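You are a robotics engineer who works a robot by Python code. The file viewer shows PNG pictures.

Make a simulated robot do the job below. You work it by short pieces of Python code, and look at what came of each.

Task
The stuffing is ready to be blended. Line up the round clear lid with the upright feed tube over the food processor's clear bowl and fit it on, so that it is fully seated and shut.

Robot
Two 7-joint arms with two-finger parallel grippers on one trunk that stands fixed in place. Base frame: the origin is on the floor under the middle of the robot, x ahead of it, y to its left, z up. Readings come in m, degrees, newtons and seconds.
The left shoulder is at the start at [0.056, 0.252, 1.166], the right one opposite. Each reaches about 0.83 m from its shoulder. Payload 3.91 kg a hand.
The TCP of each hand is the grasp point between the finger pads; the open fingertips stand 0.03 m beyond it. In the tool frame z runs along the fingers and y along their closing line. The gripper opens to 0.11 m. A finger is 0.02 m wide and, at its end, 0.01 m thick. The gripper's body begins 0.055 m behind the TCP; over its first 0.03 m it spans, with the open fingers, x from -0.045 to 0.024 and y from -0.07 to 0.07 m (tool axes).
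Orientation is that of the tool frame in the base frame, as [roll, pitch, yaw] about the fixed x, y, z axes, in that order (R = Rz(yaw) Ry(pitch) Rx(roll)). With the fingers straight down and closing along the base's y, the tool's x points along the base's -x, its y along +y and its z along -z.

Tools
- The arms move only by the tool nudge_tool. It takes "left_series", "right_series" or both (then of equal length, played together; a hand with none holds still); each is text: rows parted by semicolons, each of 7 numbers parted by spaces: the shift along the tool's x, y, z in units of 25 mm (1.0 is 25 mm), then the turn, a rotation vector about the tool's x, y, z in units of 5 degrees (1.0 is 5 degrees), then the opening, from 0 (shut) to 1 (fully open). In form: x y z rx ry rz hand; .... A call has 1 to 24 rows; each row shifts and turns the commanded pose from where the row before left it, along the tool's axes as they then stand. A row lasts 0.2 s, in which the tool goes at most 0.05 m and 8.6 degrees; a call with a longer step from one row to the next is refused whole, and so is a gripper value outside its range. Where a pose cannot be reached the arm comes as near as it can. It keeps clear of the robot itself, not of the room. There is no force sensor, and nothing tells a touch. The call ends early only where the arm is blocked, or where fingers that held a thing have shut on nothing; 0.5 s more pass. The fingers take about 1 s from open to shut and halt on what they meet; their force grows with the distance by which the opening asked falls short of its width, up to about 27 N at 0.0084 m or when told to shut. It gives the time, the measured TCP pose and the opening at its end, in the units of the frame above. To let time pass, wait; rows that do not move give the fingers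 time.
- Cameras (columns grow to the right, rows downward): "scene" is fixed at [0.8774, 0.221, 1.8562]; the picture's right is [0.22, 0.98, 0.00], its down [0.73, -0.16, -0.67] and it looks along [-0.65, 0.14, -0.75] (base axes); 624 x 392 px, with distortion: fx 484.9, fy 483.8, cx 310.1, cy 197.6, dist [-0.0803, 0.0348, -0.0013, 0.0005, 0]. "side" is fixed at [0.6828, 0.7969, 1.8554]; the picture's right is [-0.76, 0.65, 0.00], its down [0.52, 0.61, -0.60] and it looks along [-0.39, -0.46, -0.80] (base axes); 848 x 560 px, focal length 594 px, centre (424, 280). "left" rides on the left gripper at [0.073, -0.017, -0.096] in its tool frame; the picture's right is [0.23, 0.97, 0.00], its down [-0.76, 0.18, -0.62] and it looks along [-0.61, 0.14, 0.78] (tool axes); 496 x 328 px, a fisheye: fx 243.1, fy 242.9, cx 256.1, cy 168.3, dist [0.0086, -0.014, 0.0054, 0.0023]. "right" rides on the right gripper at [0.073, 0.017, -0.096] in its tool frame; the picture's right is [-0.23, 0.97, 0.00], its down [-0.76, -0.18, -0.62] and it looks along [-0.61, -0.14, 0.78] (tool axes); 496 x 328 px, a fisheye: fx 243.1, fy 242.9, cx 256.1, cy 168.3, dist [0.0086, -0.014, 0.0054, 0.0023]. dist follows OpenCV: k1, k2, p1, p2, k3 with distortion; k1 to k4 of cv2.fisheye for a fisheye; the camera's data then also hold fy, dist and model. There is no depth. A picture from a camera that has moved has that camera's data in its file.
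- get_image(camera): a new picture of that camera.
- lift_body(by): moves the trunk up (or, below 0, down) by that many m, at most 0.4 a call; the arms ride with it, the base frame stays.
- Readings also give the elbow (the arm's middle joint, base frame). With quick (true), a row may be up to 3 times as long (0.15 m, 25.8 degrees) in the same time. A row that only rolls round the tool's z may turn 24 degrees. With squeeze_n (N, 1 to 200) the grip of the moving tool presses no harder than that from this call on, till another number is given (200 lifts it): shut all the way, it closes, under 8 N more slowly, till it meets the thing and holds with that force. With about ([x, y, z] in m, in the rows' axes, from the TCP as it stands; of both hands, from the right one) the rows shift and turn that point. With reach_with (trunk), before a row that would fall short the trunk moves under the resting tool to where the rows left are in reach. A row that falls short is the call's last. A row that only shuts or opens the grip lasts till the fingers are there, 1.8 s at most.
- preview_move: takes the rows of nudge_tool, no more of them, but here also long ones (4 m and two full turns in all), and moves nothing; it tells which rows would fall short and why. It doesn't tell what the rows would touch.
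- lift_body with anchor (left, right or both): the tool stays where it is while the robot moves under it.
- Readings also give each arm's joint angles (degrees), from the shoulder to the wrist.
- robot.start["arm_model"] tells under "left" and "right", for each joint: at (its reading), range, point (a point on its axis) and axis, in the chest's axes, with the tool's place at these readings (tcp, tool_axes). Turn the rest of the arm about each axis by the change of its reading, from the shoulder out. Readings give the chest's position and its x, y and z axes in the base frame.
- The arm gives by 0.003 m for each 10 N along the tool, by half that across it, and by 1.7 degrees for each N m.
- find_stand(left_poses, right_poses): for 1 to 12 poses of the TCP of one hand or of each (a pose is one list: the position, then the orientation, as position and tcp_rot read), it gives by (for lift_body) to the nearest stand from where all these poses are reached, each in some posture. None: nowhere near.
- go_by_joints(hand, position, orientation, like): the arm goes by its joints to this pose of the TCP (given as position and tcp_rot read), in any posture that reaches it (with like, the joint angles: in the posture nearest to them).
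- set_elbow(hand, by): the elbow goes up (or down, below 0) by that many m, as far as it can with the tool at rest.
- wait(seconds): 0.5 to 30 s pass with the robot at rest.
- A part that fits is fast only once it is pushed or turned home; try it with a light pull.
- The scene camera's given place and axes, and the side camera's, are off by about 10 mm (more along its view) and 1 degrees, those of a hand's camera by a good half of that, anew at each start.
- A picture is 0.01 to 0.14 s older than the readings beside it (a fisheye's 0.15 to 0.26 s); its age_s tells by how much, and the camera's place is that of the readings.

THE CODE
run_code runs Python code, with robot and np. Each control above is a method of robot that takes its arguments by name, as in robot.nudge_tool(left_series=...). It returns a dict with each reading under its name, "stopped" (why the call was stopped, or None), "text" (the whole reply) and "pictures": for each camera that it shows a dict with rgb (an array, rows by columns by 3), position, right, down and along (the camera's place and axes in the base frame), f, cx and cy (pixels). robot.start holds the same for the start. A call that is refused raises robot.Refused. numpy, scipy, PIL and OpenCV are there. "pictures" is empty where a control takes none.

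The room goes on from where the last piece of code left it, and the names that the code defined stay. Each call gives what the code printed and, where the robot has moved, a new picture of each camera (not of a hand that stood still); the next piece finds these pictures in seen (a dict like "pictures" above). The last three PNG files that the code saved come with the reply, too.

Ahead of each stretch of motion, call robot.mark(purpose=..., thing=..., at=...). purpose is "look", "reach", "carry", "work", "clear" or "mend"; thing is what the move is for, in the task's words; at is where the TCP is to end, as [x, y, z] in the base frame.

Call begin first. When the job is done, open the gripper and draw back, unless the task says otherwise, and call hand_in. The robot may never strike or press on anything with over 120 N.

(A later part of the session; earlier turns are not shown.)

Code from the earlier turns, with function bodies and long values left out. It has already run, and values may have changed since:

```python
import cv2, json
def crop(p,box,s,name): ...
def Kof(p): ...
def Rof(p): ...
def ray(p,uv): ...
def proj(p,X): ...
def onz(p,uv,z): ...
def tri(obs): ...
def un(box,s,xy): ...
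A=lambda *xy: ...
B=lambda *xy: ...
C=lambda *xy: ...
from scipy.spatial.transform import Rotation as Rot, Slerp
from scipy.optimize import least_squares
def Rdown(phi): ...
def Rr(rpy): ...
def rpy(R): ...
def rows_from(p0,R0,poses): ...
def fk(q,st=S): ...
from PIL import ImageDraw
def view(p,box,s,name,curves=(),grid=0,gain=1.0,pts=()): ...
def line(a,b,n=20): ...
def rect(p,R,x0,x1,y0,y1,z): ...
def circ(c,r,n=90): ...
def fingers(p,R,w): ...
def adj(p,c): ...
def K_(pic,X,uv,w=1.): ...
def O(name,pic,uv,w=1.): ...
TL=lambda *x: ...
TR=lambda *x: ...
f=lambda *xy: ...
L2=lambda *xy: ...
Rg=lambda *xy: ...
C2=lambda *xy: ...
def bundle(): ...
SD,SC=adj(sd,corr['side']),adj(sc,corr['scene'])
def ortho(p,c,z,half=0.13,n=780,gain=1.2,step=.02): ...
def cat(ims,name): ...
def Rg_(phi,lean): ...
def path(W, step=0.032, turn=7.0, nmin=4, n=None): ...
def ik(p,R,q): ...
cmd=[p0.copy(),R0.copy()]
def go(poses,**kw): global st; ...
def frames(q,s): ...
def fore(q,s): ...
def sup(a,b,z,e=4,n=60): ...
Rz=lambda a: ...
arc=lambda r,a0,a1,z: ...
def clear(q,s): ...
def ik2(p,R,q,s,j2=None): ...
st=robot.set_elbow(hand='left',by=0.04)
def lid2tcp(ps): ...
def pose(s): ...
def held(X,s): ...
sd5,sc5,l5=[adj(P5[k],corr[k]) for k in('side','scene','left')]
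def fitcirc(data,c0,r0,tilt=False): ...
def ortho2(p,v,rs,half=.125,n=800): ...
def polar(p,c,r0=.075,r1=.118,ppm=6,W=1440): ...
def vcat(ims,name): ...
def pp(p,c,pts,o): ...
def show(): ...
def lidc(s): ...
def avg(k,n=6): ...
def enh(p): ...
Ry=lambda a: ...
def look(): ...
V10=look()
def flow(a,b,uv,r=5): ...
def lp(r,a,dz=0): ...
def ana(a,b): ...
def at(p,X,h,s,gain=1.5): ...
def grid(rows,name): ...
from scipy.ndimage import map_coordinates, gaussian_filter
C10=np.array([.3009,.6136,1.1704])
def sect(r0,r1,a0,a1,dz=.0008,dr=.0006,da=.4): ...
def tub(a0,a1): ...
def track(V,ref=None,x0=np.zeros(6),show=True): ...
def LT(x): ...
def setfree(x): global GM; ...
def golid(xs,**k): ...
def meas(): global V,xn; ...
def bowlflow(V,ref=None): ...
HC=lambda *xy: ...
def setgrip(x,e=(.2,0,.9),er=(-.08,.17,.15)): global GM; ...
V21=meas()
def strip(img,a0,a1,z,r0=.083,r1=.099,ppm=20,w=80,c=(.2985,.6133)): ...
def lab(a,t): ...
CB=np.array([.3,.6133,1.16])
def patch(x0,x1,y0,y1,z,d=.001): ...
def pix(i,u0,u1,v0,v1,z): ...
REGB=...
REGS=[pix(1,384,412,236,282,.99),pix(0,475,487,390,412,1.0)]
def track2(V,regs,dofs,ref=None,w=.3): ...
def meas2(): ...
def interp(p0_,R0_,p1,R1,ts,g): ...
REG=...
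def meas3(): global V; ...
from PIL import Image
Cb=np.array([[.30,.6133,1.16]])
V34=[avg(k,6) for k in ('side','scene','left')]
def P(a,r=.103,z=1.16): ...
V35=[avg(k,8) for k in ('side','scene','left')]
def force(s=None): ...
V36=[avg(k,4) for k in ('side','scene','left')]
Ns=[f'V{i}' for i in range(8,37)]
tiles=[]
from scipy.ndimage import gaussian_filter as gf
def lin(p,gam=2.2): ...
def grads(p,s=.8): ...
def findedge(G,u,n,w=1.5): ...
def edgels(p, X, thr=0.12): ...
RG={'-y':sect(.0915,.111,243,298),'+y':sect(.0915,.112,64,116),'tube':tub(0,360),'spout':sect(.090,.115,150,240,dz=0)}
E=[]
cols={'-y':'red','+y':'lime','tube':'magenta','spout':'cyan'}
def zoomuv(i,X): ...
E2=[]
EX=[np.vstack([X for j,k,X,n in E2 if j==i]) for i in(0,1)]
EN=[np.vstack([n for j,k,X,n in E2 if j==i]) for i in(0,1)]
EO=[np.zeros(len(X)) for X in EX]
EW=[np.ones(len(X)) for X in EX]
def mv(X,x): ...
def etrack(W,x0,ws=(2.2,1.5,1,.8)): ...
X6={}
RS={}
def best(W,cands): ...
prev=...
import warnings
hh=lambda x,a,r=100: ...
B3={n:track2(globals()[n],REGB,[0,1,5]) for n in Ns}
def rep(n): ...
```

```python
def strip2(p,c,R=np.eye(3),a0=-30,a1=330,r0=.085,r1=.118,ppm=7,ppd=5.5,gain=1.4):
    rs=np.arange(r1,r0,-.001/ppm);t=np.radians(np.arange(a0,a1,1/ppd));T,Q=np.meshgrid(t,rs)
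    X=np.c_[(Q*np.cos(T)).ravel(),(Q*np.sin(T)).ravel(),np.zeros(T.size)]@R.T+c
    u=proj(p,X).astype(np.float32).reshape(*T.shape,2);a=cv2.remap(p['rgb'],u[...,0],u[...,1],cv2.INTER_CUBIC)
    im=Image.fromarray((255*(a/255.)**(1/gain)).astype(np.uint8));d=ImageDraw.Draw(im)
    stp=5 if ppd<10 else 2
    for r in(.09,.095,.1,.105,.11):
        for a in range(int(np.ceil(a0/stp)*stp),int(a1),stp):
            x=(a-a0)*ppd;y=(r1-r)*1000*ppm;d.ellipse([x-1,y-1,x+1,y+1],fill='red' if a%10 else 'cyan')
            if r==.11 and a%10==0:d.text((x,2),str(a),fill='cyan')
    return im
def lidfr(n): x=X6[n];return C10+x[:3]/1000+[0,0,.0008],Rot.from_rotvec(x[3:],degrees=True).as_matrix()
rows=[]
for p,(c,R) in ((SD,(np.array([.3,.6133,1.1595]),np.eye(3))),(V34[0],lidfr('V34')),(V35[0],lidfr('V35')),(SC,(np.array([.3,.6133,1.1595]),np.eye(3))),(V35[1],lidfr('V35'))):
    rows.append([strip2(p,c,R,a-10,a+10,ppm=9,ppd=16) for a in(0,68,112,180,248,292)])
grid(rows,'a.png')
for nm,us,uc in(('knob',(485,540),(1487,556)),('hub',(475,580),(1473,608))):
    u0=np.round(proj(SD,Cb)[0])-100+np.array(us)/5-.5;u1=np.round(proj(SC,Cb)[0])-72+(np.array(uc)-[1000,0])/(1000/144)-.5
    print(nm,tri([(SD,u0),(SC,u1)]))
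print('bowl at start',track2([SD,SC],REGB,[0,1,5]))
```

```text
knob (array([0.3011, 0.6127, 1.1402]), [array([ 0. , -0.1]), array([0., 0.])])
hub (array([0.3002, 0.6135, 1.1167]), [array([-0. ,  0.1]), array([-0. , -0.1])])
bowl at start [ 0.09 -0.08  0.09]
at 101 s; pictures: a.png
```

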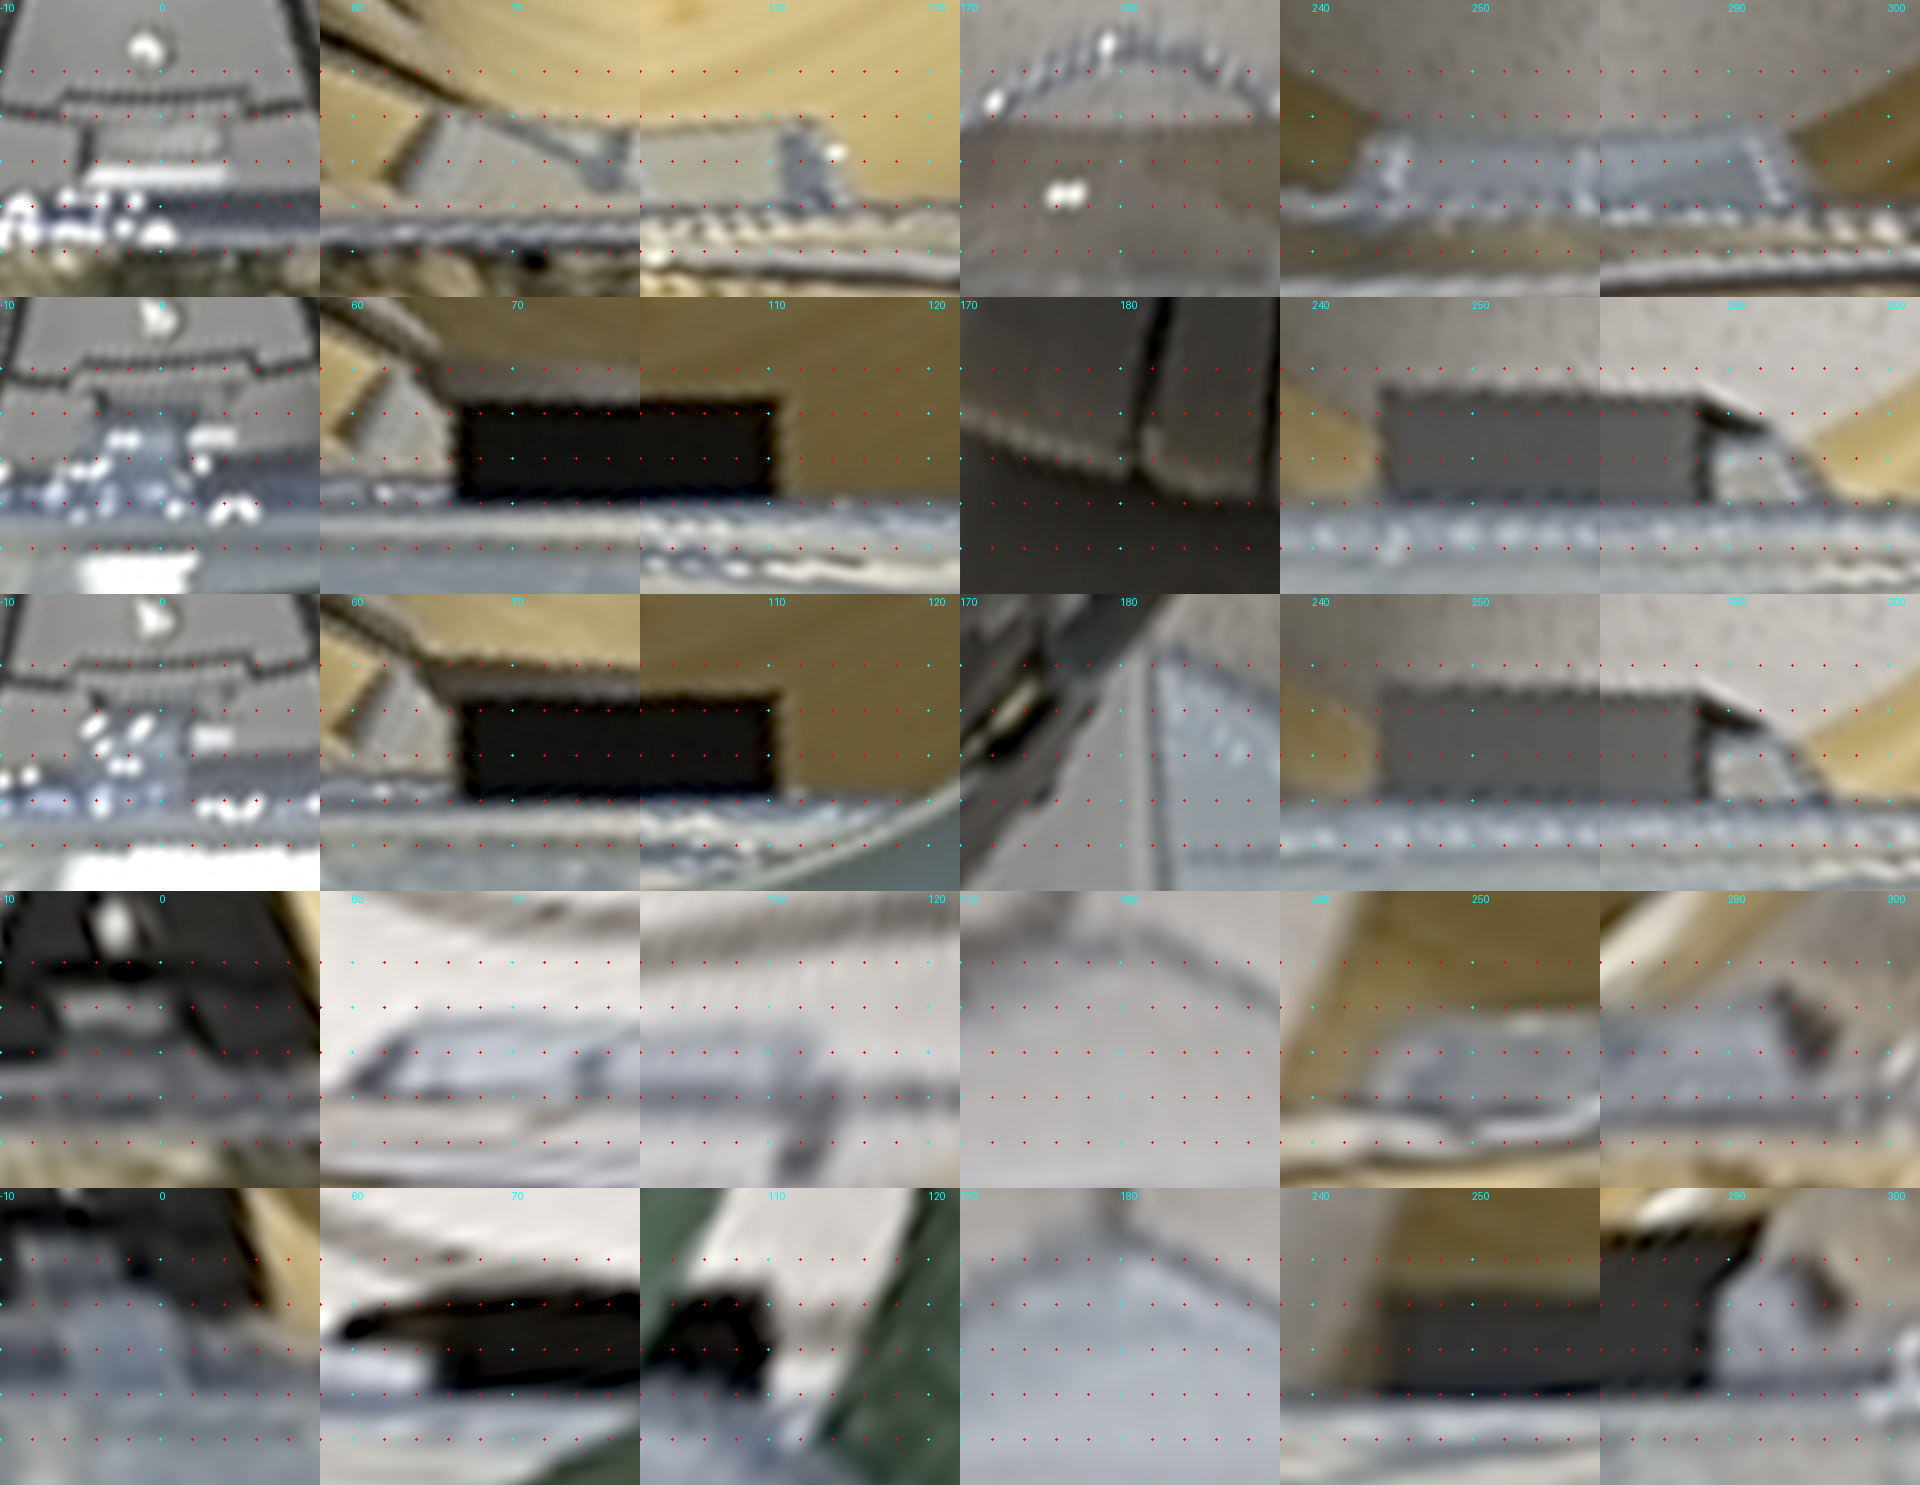

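```python
for n in Ns:
    W=globals()[n];dR=Rot.from_matrix(Rof(W[2]).T@Rof(V10[2])).as_rotvec(degrees=True)
    print(n,'bowl',B3[n],'lid',np.round(X6[n],2),'hand turn',np.round(dR,2),np.round(W[2]['position']*1000,1))
```

```text
V8 bowl [-0.    0.02 -0.01] lid [-0.54 -0.22  4.62 -0.03 -0.47  0.03] hand turn [-0.08 -0.56 -0.01] [ 323.1  709.7 1311.4]
V9 bowl [0. 0. 0.] lid [ 0.02  0.07  0.12  0.05 -0.35  0.02] hand turn [ 0.1  -0.31 -0.01] [ 324.4  709.7 1307.3]
V10 bowl [-0.   -0.05  0.01] lid [ 0.01 -0.    0.   -0.01  0.   -0.01] hand turn [0. 0. 0.] [ 325.4  710.  1307. ]
V11 bowl [-0.07 -0.05 -0.02] lid [-0.81  0.19  0.09 -0.05  0.38 -0.23] hand turn [0.29 0.35 0.26] [ 325.2  709.5 1305.3]
V12 bowl [-0.07 -0.04 -0.02] lid [-0.55  0.46  2.42 -0.56 -0.57 -0.49] hand turn [-0.12 -0.6   0.01] [ 323.9  710.5 1306.9]
V13 bowl [-0.11  0.06 -0.04] lid [-0.76  0.64 -1.28 -1.14 -0.13  0.43] hand turn [-0.83 -0.03  0.89] [ 323.4  712.3 1301.6]
V14 bowl [-0.34 -1.52  0.01] lid [-1.18 -1.   -1.67 -0.8  -0.15  0.19] hand turn [-0.38 -0.09  0.57] [ 322.5  709.5 1302.5]
V15 bowl [-0.08 -0.02 -0.07] lid [-1.1   0.56 -1.81 -1.39  0.01  0.17] hand turn [-1.23 -0.04  0.64] [ 323.9  711.8 1299.9]
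V16 bowl [-0.23 -0.53 -0.14] lid [-1.03 -0.08 -2.12 -1.07 -0.38  0.2 ] hand turn [-0.09 -0.27  0.97] [ 322.3  709.6 1302.7]
V17 bowl [-0.2  -0.22 -0.22] lid [-1.04  0.38 -1.51 -1.43 -0.71  0.2 ] hand turn [-0.46 -0.58  0.97] [ 321.6  710.5 1302.6]
V18 bowl [-0.2  -0.22 -0.22] lid [-1.17  0.3  -2.01 -1.3  -0.59  0.13] hand turn [-0.32 -0.5   0.76] [ 321.2  711.4 1302.5]
V19 bowl [-0.22 -0.35 -0.25] lid [-0.81  0.41 -0.14 -1.97 -1.08  0.3 ] hand turn [-1.04 -0.98  1.09] [ 321.2  712.4 1303.4]
V20 bowl [-0.23 -0.21 -0.21] lid [-0.91  0.34 -2.16 -1.14 -0.5   2.51] hand turn [-0.18 -0.31  3.35] [ 318.3  712.7 1302.3]
V21 bowl [ 0.02 -0.59 -1.24] lid [-0.79 -0.21 -2.17 -1.14 -0.41  1.34] hand turn [-0.15 -0.36  2.12] [ 320.8  710.1 1303.7]
V22 bowl [ 0.07 -0.45 -1.54] lid [-0.6   0.05 -1.45 -1.39 -0.67  0.83] hand turn [-0.47 -0.51  1.65] [ 319.4  712.1 1302.8]
V23 bowl [ 0.3   0.18 -0.96] lid [-0.73  0.33  1.43 -0.19 -0.4   2.34] hand turn [ 0.76 -0.32  3.2 ] [ 318.6  709.4 1308.1]
V24 bowl [ 0.28  0.13 -0.94] lid [-0.62 -0.46  1.14  0.28 -0.89 -0.46] hand turn [ 1.26 -0.74  0.31] [ 322.8  706.6 1307.5]
V25 bowl [ 0.3   0.19 -0.96] lid [-0.49 -0.74 -1.37  0.92 -0.5  -0.46] hand turn [ 2.01 -0.36  0.37] [ 323.   703.8 1306.2]
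V26 bowl [ 0.23  0.61 -0.95] lid [-0.55 -0.29 -1.22  0.73 -0.5  -0.45] hand turn [ 1.73 -0.38  0.41] [ 322.9  704.7 1306.3]
V27 bowl [ 0.23  0.6  -0.89] lid [-0.64 -0.33 -1.39  0.87 -0.52 -0.38] hand turn [ 1.84 -0.44  0.48] [ 322.6  704.5 1306.4]
V28 bowl [ 0.26  0.67 -0.81] lid [-0.6  -0.26 -2.23  1.31 -0.56  0.1 ] hand turn [ 2.6  -0.45  1.04] [ 322.3  703.5 1306.5]
V29 bowl [ 0.25  0.68 -0.78] lid [-0.51 -0.2  -2.08  1.27 -0.5   0.05] hand turn [ 4.11 -0.53  0.7 ] [ 299.8  715.1 1300.5]
V30 bowl [ 0.24  0.71 -0.79] lid [-0.45 -0.31 -2.86  1.71 -0.55  0.08] hand turn [ 4.74 -0.46  0.67] [ 298.7  713.8 1295.7]
V31 bowl [ 0.14  0.71 -0.81] lid [-0.61 -0.35 -3.04  1.81 -0.52  0.04] hand turn [ 5.56 -0.55  0.71] [ 299.5  710.2 1296.6]
V32 bowl [-0.03  0.43 -0.79] lid [-0.7  -0.48 -3.02  1.78 -0.58  0.09] hand turn [ 4.09 -0.4   0.88] [ 297.8  714.6 1294.1]
V33 bowl [-0.04  0.63 -0.78] lid [-0.65 -0.29 -2.95  1.78 -0.53  0.06] hand turn [ 4.   -0.43  0.76] [ 297.   716.1 1295.6]
V34 bowl [-0.05  1.11 -0.75] lid [-0.69  0.16 -3.01  1.74 -0.47  0.13] hand turn [ 4.03 -0.39  0.77] [ 297.1  716.5 1295.6]
V35 bowl [-0.13  1.14 -0.74] lid [-0.63  0.18 -2.55  1.75  0.23  0.23] hand turn [ 4.29 -0.52  0.75] [ 276.9  771.9 1302.3]
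V36 bowl [-0.12  1.23 -0.72] lid [-0.92  0.48 -2.16  1.22 -0.65  0.26] hand turn [ 4.74 -0.67  0.81] [ 277.1  771.5 1297.6]
at 101 s; pictures: none, as the robot has not moved
```

```python
p36,R36=pose(st);tc=Rof(V36[2])@(p36-V36[2]['position'])
for n in('V24','V26','V28'):
    W=globals()[n];T=W[2]['position']+Rof(W[2]).T@tc;q_=np.linalg.inv(LT(X6[n]))@np.r_[T,1];print(n,T,q_)
g0=(LT([-.7,.3,-2.3,1.4,-.4,.25])@q_)[:3];print(g0)
gx=g0[0]-.0003
Wp=[[*cmd[0],449.7,5,.45],[.300,.6835,1.206,449.7,5,.45],[.312,.683,1.2135,449.7,5,.55],[.338,.675,1.216,449.6,5,.72],[gx,.650,1.216,449.5,5,.72],[gx,.6135,1.216,449.5,5,.66]]
ps=path(Wp,step=.016);print(len(ps))
assert abs(gx-.345)<.002
robot.mark(purpose='mend',thing='clear lid, by its feed tube',at=[float(gx),.6135,1.216])
go(ps);st0=st;e0=np.array(st['left_position'])-cmd[0];er0=Rr(st['left_tcp_rot'])@cmd[1].T
def snap(n,x0):
    W=[avg(k,4) for k in ('side','scene','left')];globals()[n]=W
    (X6[n],RS[n]),_=best(W,[x0,[-.6,0,-5.7,0,-.5,.8],[-.6,0,-3,0,-.5,.8],[-.6,0,0,0,-.5,.8]]);B3[n]=track2(W,REGB,[0,1,5]);rep(n);print('    bowl',B3[n],'lid',np.round(X6[n],2),'base',track2(W,REGS,[0,1]))
    grid([[view(W[0],(470,290,660,460),4,None,gain=1.3),view(W[1],(390,140,526,276),5,None,gain=1.3)]],'a.png')
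go([(cmd[0].copy(),cmd[1],0)]);force()
snap('V37',X6['V35'])
```

```text
V24 [0.3448 0.613  1.2195] [0.0453 0.0005 0.0472 1.    ]
V26 [0.3446 0.6119 1.2174] [ 0.0446 -0.0005  0.0478  1.    ]
V28 [0.3451 0.6123 1.2162] [ 0.0453 -0.0001  0.0476  1.    ]
[0.3451 0.6129 1.216 ]
9
time: 103.4
left_position: [0.3442, 0.6139, 1.2168]
left_tcp_rot: [-179.8, 4.9, 89.4]
left_gripper_width: 0.0723
left_joint angles: [30.5, 129.3, -14.4, 78.9, -46.2, 94.2, 72.1]
left_elbow: [0.0598, 0.5104, 1.3724]
right_position: [0.3648, 0.0047, 1.3441]
right_tcp_rot: [180.0, 0.1, -180.0]
right_gripper_width: 0.1101
right_joint angles: [153.7, 6.3, -74.8, 75.0, -52.9, 115.2, -97.3]
right_elbow: [0.306, -0.2598, 1.3871]
left joints allow a turn about the tool's z of: [250.0, -110.0]
trunk travel left (down, up): [-0.427, 0.087]
chest position: [0.0376, 0.0007, 1.1736]
chest axes: [[0.9151, 0.0, -0.4032], [0.0, 1.0, 0.0001], [0.4032, -0.0001, 0.9151]]
err mm [-0.649  0.4    0.8  ] deg [ 0.1019  0.1983 -0.1173]
time: 104.5
left_position: [0.3443, 0.6142, 1.2164]
left_tcp_rot: [-179.8, 5.0, 89.6]
left_gripper_width: 0.0517
left_joint angles: [30.5, 129.2, -14.4, 78.9, -46.2, 94.2, 72.1]
left_elbow: [0.061, 0.5143, 1.3739]
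right_position: [0.3649, 0.0048, 1.3441]
right_tcp_rot: [180.0, 0.1, -180.0]
right_gripper_width: 0.1101
right_joint angles: [153.7, 6.4, -74.8, 75.0, -52.9, 115.2, -97.3]
right_elbow: [0.306, -0.2598, 1.3871]
left joints allow a turn about the tool's z of: [250.0, -110.0]
trunk travel left (down, up): [-0.427, 0.087]
chest position: [0.0377, 0.0008, 1.1736]
chest axes: [[0.9151, 0.0, -0.4033], [0.0, 1.0, 0.0], [0.4033, 0.0, 0.9151]]
err mm [-0.549  0.7    0.4  ] deg [0.0016 0.1992 0.0826]
trunk give [ 0.1  0.1 -0.1] arm give [-0.   0.2 -0.3] force on lid [ 0.1 -1.3  1.1]
V37 rel -0.56 -0.53 yaw  1.07 | z -2.04 rx  1.29 ry -0.49 |  -1.2   0.4  -0.3  -2.9  -4.5  -3.8 | rms 0.08
    bowl [-0.14  1.11 -0.75] lid [-0.79  0.33 -2.04  1.29 -0.49  0.32] base [-0.15 -0.04]
at 106 s; pictures: scene, left, side, a.png
```

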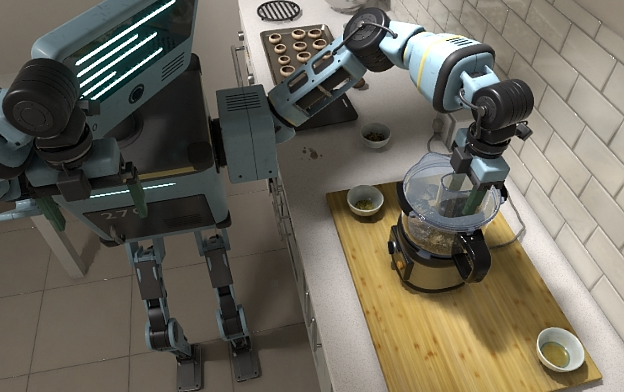

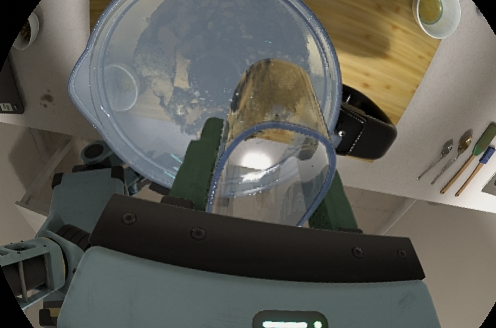

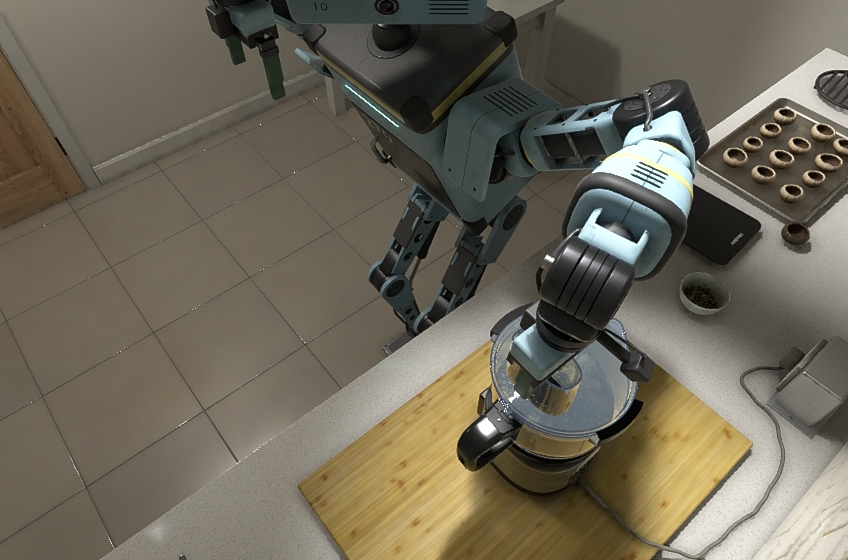

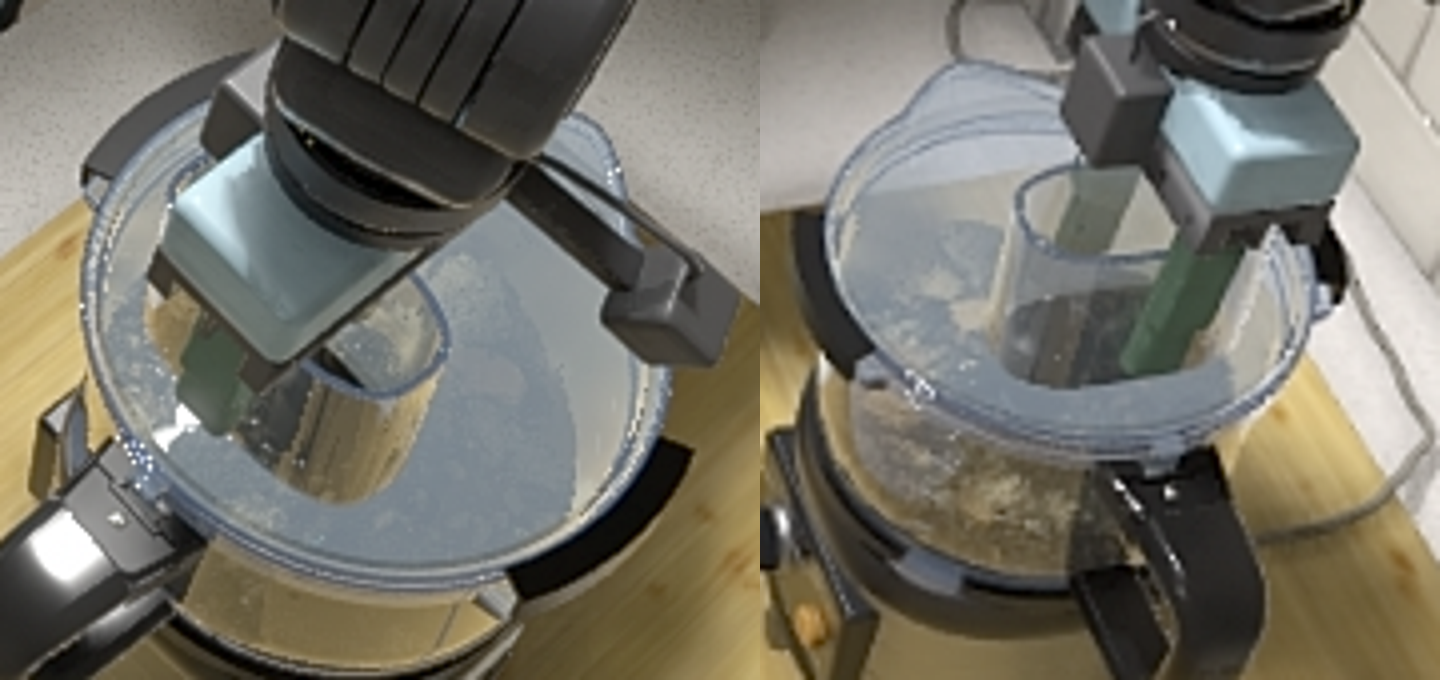

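```python
Tc=np.eye(4);Tc[:3,:3]=cmd[1];Tc[:3,3]=cmd[0];GM=np.linalg.inv(LT(X6['V37']))@Tc
xs=[[-.75,.6,-1.2,.8,-.45,.75],[-.7,1.0,-1.5,.4,-.5,.85],[-.7,1.25,-2.0,.06,-.6,.85]]
robot.mark(purpose='work',thing='clear lid, line it up level on the bowl',at=[float(v) for v in (LT(xs[-1])@GM)[:3,3]])
golid(xs);force()
snap('V38',[-.7,.8,-1.5,.6,-.5,.8])
```

```text
time: 106.8
left_position: [0.3455, 0.6154, 1.2171]
left_tcp_rot: [-179.9, 5.6, 89.9]
left_gripper_width: 0.0517
left_joint angles: [30.1, 129.0, -14.3, 77.9, -45.7, 94.6, 72.0]
left_elbow: [0.0649, 0.5163, 1.3715]
right_position: [0.3649, 0.0042, 1.344]
right_tcp_rot: [180.0, 0.1, -180.0]
right_gripper_width: 0.1101
right_joint angles: [153.7, 6.4, -74.8, 75.0, -52.9, 115.2, -97.3]
right_elbow: [0.306, -0.2598, 1.3871]
left joints allow a turn about the tool's z of: [250.0, -110.0]
trunk travel left (down, up): [-0.427, 0.087]
chest position: [0.0376, 0.0002, 1.1736]
chest axes: [[0.9151, 0.0002, -0.4032], [0.0, 1.0, 0.0005], [0.4032, -0.0005, 0.9151]]
err mm [ 0.6638 -0.4625  0.9746] deg [ 0.636   0.2227 -0.1371]
trunk give [ 0.  -0.5  0.2] arm give [ 1.3 -0.3 -0.1] force on lid [-8.8  2.3  0.1]
V38 rel -0.47 -0.56 yaw  1.49 | z -1.09 rx  0.70 ry -0.47 |  -0.3   0.4  -0.3  -1.9  -2.5  -1.9 | rms 0.07
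    bowl [-0.04  1.14 -0.68] lid [-0.6   0.45 -1.09  0.7  -0.47  0.81] base [-0.15 -0.03]
at 108 s; pictures: scene, side, a.png
```

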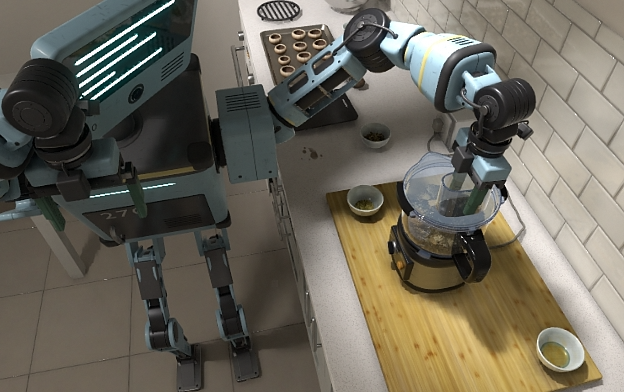

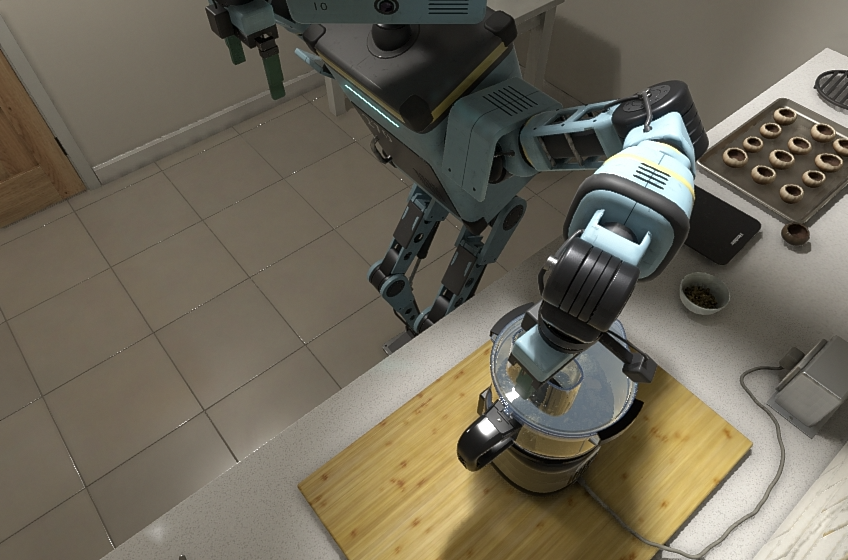

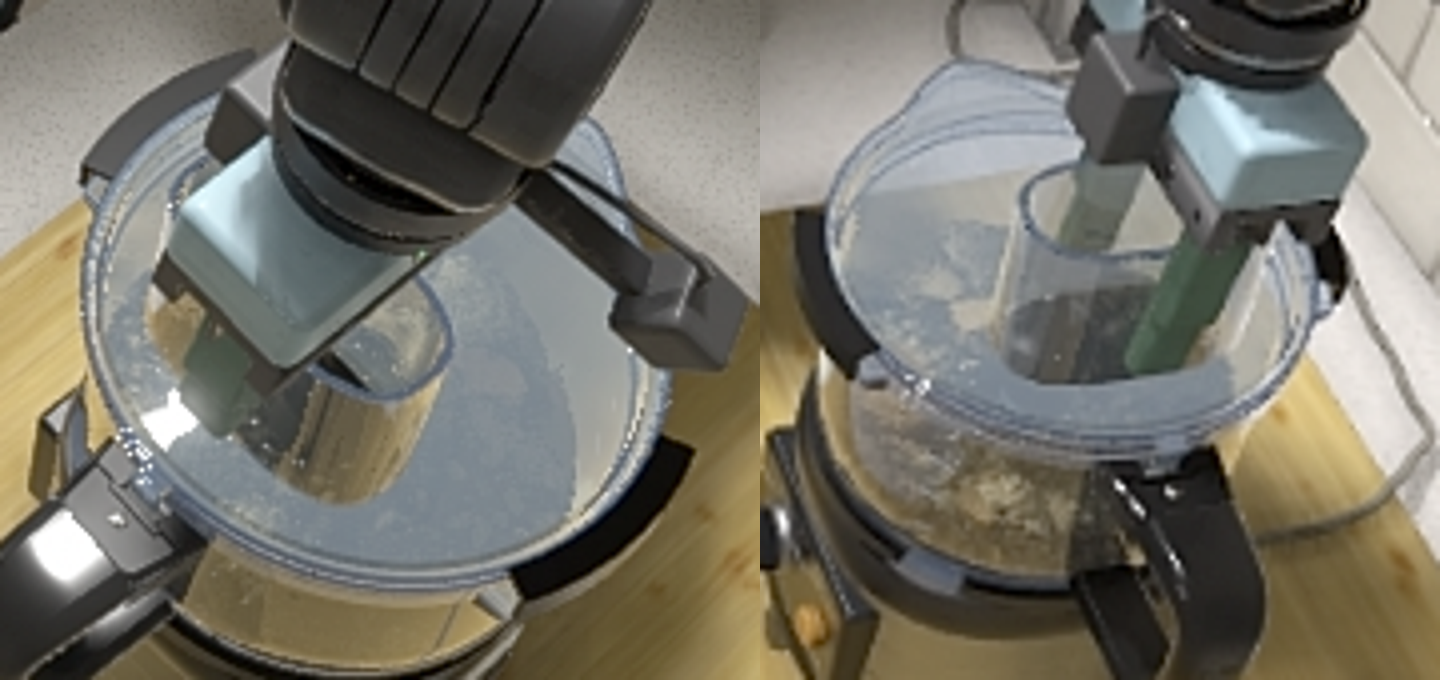

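```python
xs=[[-.65,.8,1.5,.1,-.4,.68],[-.62,.88,6,.06,-.3,.6],[-.62,.88,9.2,.06,-.28,.58]]
robot.mark(purpose='mend',thing='clear lid, lift it clear of the lugs and centre it',at=[float(v) for v in (LT(xs[-1])@GM)[:3,3]])
golid(xs);force()
snap('V39',[-.6,.9,8.6,0.06,-.4,.6])
```

```text
time: 109.2
left_position: [0.3451, 0.616, 1.2263]
left_tcp_rot: [-180.0, 6.3, 89.7]
left_gripper_width: 0.0517
left_joint angles: [29.2, 129.4, -13.1, 75.7, -44.8, 96.5, 70.9]
left_elbow: [0.0645, 0.5152, 1.3718]
right_position: [0.3649, 0.005, 1.3441]
right_tcp_rot: [180.0, 0.1, -180.0]
right_gripper_width: 0.1101
right_joint angles: [153.7, 6.4, -74.8, 75.0, -52.9, 115.2, -97.3]
right_elbow: [0.306, -0.2598, 1.3871]
left joints allow a turn about the tool's z of: [250.0, -110.0]
trunk travel left (down, up): [-0.427, 0.087]
chest position: [0.0377, 0.001, 1.1736]
chest axes: [[0.9151, -0.0001, -0.4033], [0.0, 1.0, -0.0001], [0.4033, 0.0001, 0.9151]]
err mm [-0.0864  0.7175 -0.7752] deg [-0.0635 -0.1962 -0.0575]
trunk give [ 0.1  0.3 -0.1] arm give [ 0.4  0.  -1.4] force on lid [-3.  -0.6  4.8]
V39 rel -0.21  0.50 yaw  1.24 | z  8.77 rx  0.05 ry -0.39 |   9.5   9.1   8.6   8.1   8.4   8.9 | rms 0.10
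    bowl [-0.07  1.13 -0.69] lid [-0.36  1.62  8.77  0.05 -0.39  0.55] base [-0.1  -0.03]
at 110 s; pictures: scene, left, side, a.png
```

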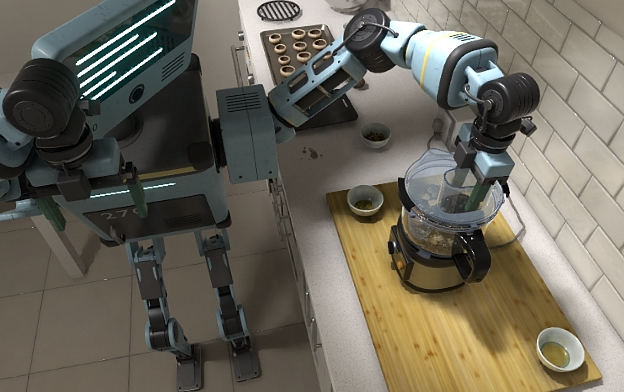

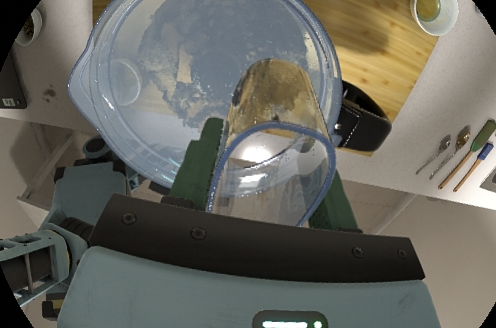

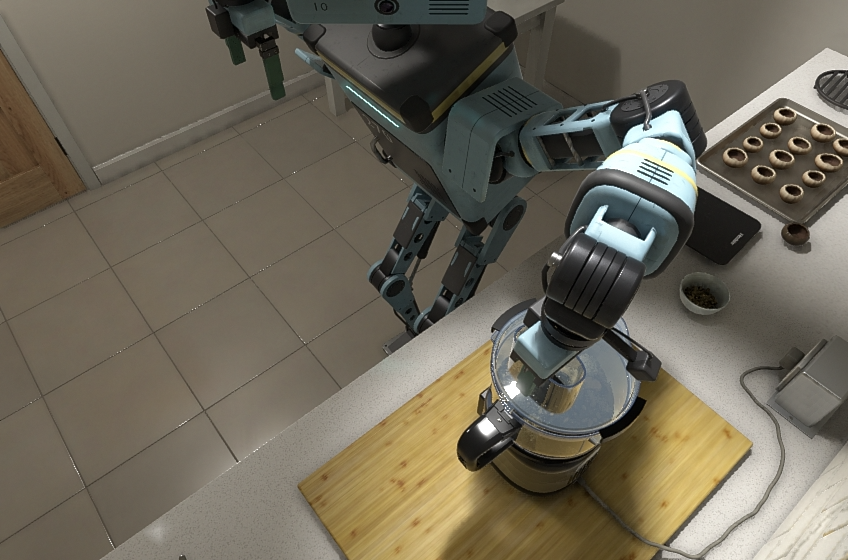

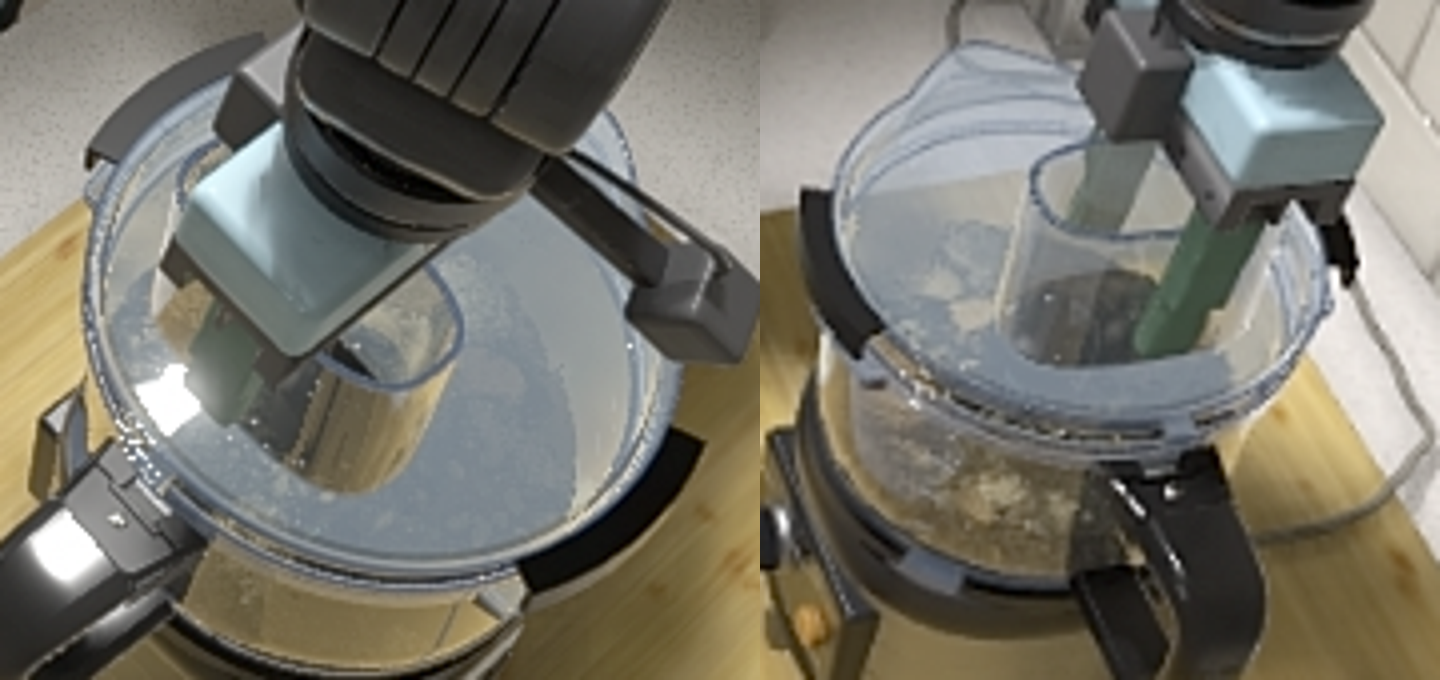

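```python
xc=np.array([-.92,.17,9.0,.06,-.28,.58])
robot.mark(purpose='carry',thing='clear lid, centre it in the bowl mouth',at=[float(v) for v in (LT(xc)@GM)[:3,3]])
golid([xc])
snap('V40',[-.6,.9,8.6,0.06,-.4,.6])
```

```text
time: 110.1
left_position: [0.3461, 0.6154, 1.2268]
left_tcp_rot: [-179.9, 6.2, 89.6]
left_gripper_width: 0.0517
left_joint angles: [29.3, 129.4, -13.2, 76.1, -44.8, 96.3, 71.1]
left_elbow: [0.0638, 0.5142, 1.3742]
right_position: [0.365, 0.0049, 1.344]
right_tcp_rot: [180.0, 0.0, -180.0]
right_gripper_width: 0.1101
right_joint angles: [153.7, 6.4, -74.8, 75.0, -52.9, 115.2, -97.3]
right_elbow: [0.306, -0.2598, 1.3871]
left joints allow a turn about the tool's z of: [250.0, -110.0]
trunk travel left (down, up): [-0.427, 0.087]
chest position: [0.0378, 0.0009, 1.1736]
chest axes: [[0.915, 0.0, -0.4033], [0.0, 1.0, -0.0001], [0.4033, 0.0001, 0.915]]
err mm [ 1.2136  0.8275 -0.0752] deg [ 0.0368 -0.0973 -0.1685]
V40 rel -0.26 -0.27 yaw  1.14 | z  8.18 rx  0.05 ry -0.40 |   8.9   8.5   8.0   7.5   7.8   8.4 | rms 0.12
    bowl [-0.05  1.12 -0.68] lid [-0.39  0.84  8.18  0.05 -0.4   0.46] base [-0.1  -0.03]
at 111 s; pictures: scene, side, a.png
```

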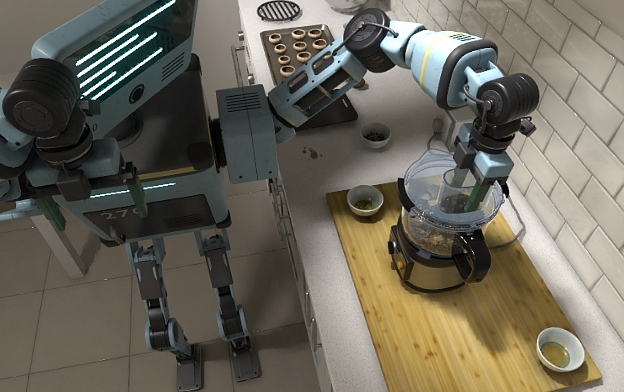

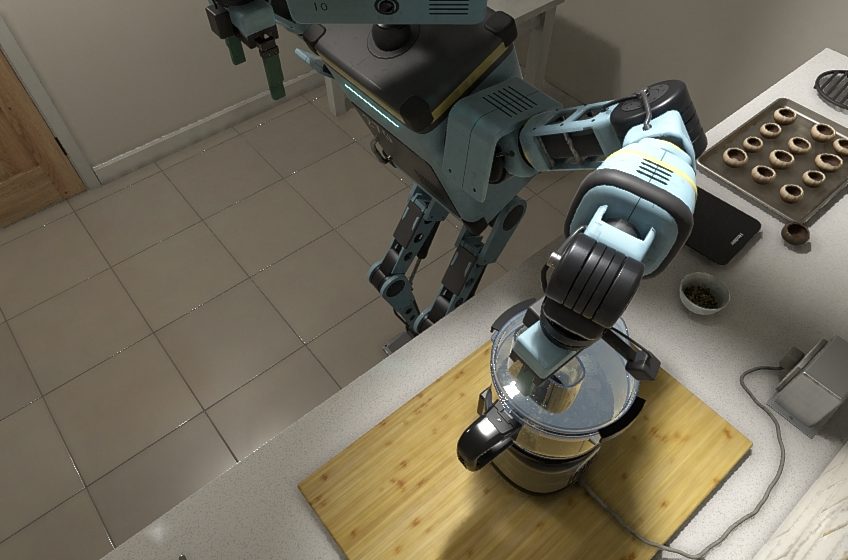

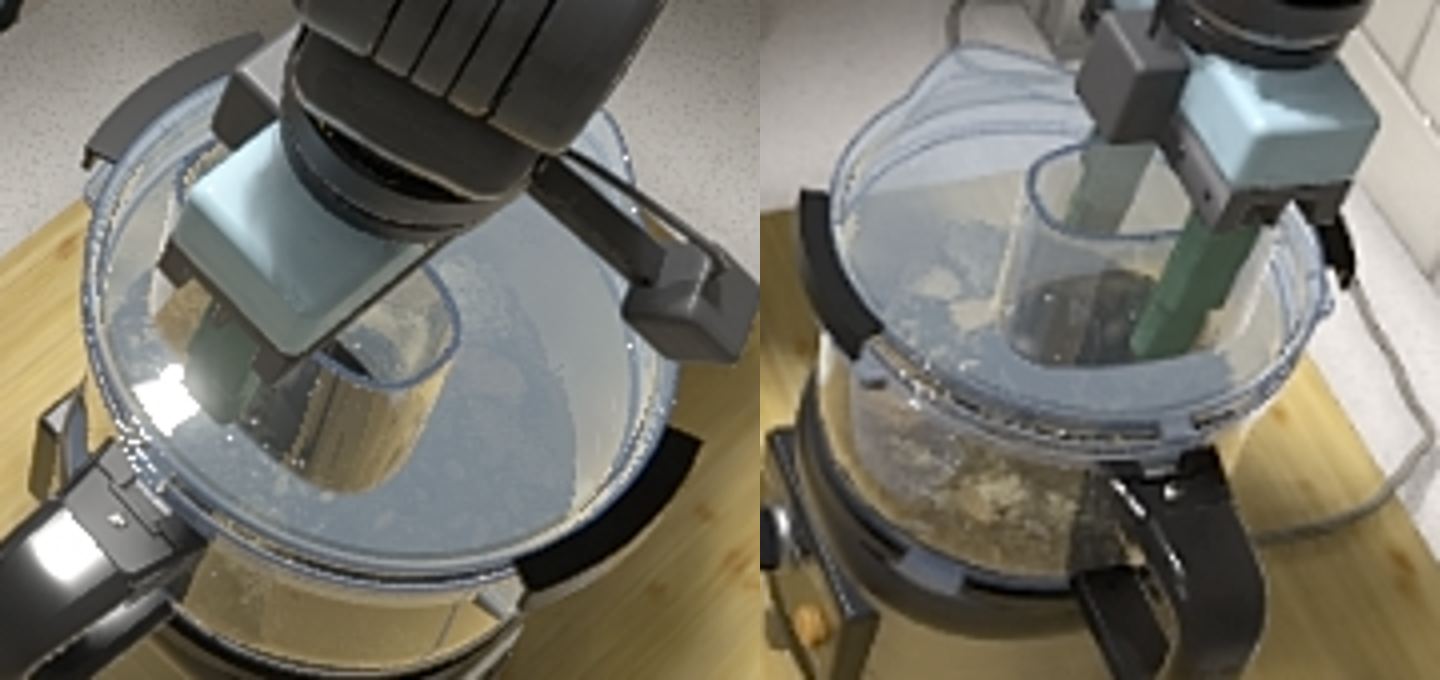

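```python
robot.mark(purpose='work',thing='clear lid, let it settle level into the bowl',at=[float(v) for v in cmd[0]])
go([(cmd[0].copy(),cmd[1],1.0)])
snap('V41',[-.6,.9,-1,0.06,-.4,.5])
```

```text
time: 111.8
left_position: [0.3444, 0.6142, 1.2264]
left_tcp_rot: [-179.6, 6.2, 89.7]
left_gripper_width: 0.11
left_joint angles: [29.2, 129.5, -13.2, 76.1, -44.8, 96.5, 71.1]
left_elbow: [0.0644, 0.5149, 1.3771]
right_position: [0.3648, 0.0049, 1.344]
right_tcp_rot: [180.0, 0.1, -180.0]
right_gripper_width: 0.1101
right_joint angles: [153.7, 6.4, -74.8, 75.0, -52.9, 115.2, -97.3]
right_elbow: [0.306, -0.2598, 1.3871]
left joints allow a turn about the tool's z of: [250.0, -110.0]
trunk travel left (down, up): [-0.427, 0.087]
chest position: [0.0375, 0.0009, 1.1736]
chest axes: [[0.9151, 0.0, -0.4031], [0.0, 1.0, -0.0001], [0.4031, 0.0001, 0.9151]]
err mm [-0.4864 -0.3725 -0.4752] deg [ 0.0383  0.201  -0.101 ]
V41 rel -0.48 -0.13 yaw  1.18 | z  0.05 rx  0.11 ry -0.46 |   0.8   0.5  -0.1  -0.8  -0.4   0.2 | rms 0.09
    bowl [-0.22  1.18 -0.77] lid [-0.79  1.03  0.05  0.11 -0.46  0.41] base [-0.12 -0.03]
at 112 s; pictures: scene, left, side, a.png
```

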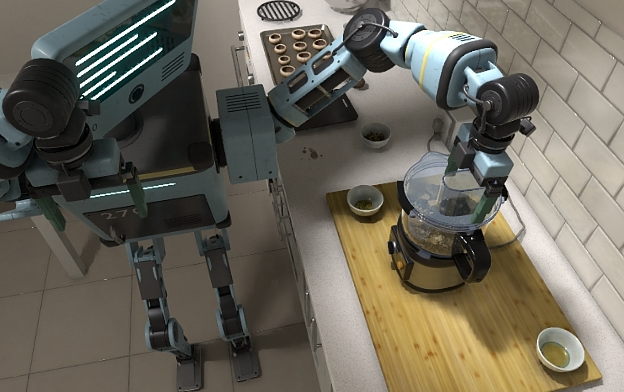

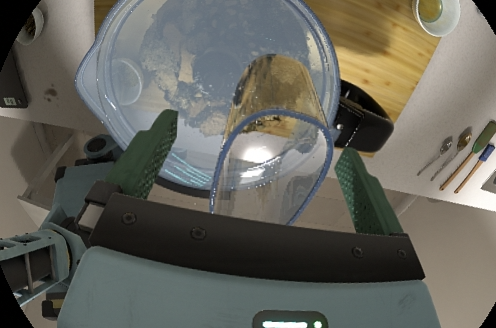

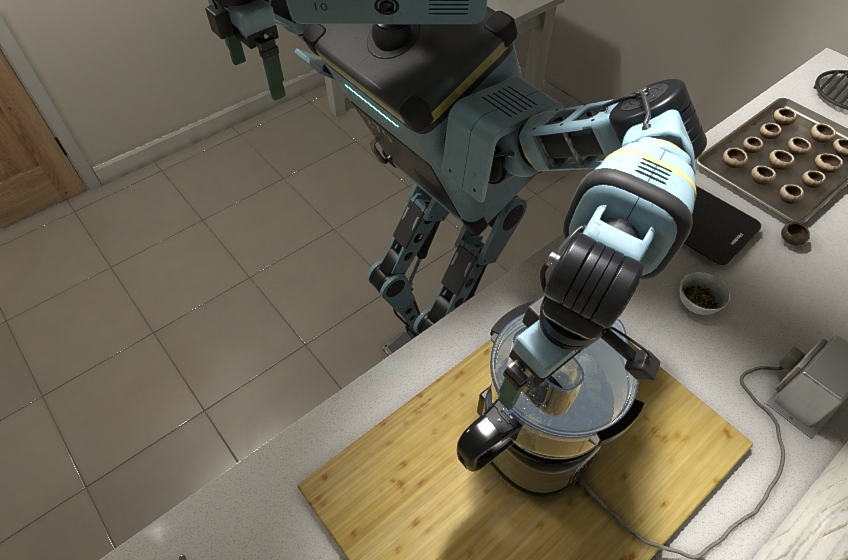

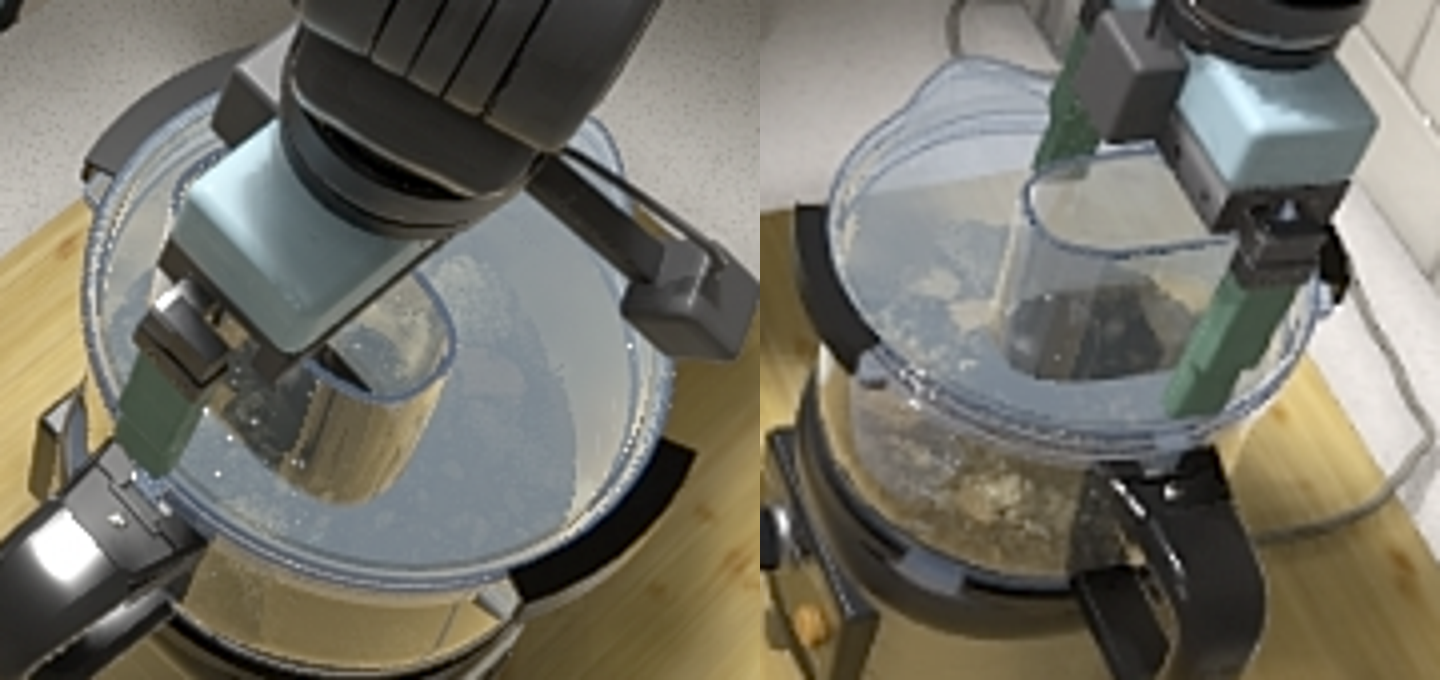

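```python
def cyl(p,c,r,a0,a1,z0=1.14,z1=1.182,ppm=11,ppd=18,gain=1.3):
    zs=np.arange(z1,z0,-.001/ppm);t=np.radians(np.arange(a0,a1,1/ppd));T,Z=np.meshgrid(t,zs)
    X=np.c_[c[0]+r*np.cos(T).ravel(),c[1]+r*np.sin(T).ravel(),Z.ravel()]
    u=proj(p,X).astype(np.float32).reshape(*T.shape,2);a=cv2.remap(p['rgb'],u[...,0],u[...,1],cv2.INTER_CUBIC)
    im=Image.fromarray((255*(a/255.)**(1/gain)).astype(np.uint8));d=ImageDraw.Draw(im)
    for z in np.arange(1.145,z1,.005):
        y=(z1-z)*1000*ppm;d.text((2,y-5),'%.3f'%z,fill='red')
        for a in range(int(a0),int(a1),5):
            x=(a-a0)*ppd;d.ellipse([x-1,y-1,x+1,y+1],fill='red');d.text((x,2),str(a),fill='cyan')
    return im
cb=(.2999,.6144)
grid([[cyl(V35[2],cb,.094,50,155)],[cyl(V36[2],cb,.094,50,155)],[cyl(V35[2],(.2995,.6138),.1066,50,155,gain=2)]],'a.png')
grid([[cyl(SC,(.3,.6133),.094,275,380)],[cyl(V41[1],cb,.094,275,380)],[cyl(V35[1],cb,.094,275,380)],[cyl(V40[1],cb,.094,275,380,z1=1.19,z0=1.148)]],'b.png')
grid([[at(p,X,14,17) for p,X in ((sd5,np.array([[.34,.515,1.2]])),(V40[0],np.array([[.335,.515,1.172]])),(V41[0],np.array([[.335,.515,1.165]])),(V34[0],np.array([[.335,.515,1.165]])))],[at(p,X,14,17) for p,X in ((sc5,np.array([[.34,.708,1.2]])),(V40[1],np.array([[.34,.708,1.172]])),(V41[1],np.array([[.34,.708,1.165]])),(V21[1],np.array([[.34,.708,1.165]])))]],'c.png')
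```

```text
at 112 s; pictures: a.png, b.png, c.png
```

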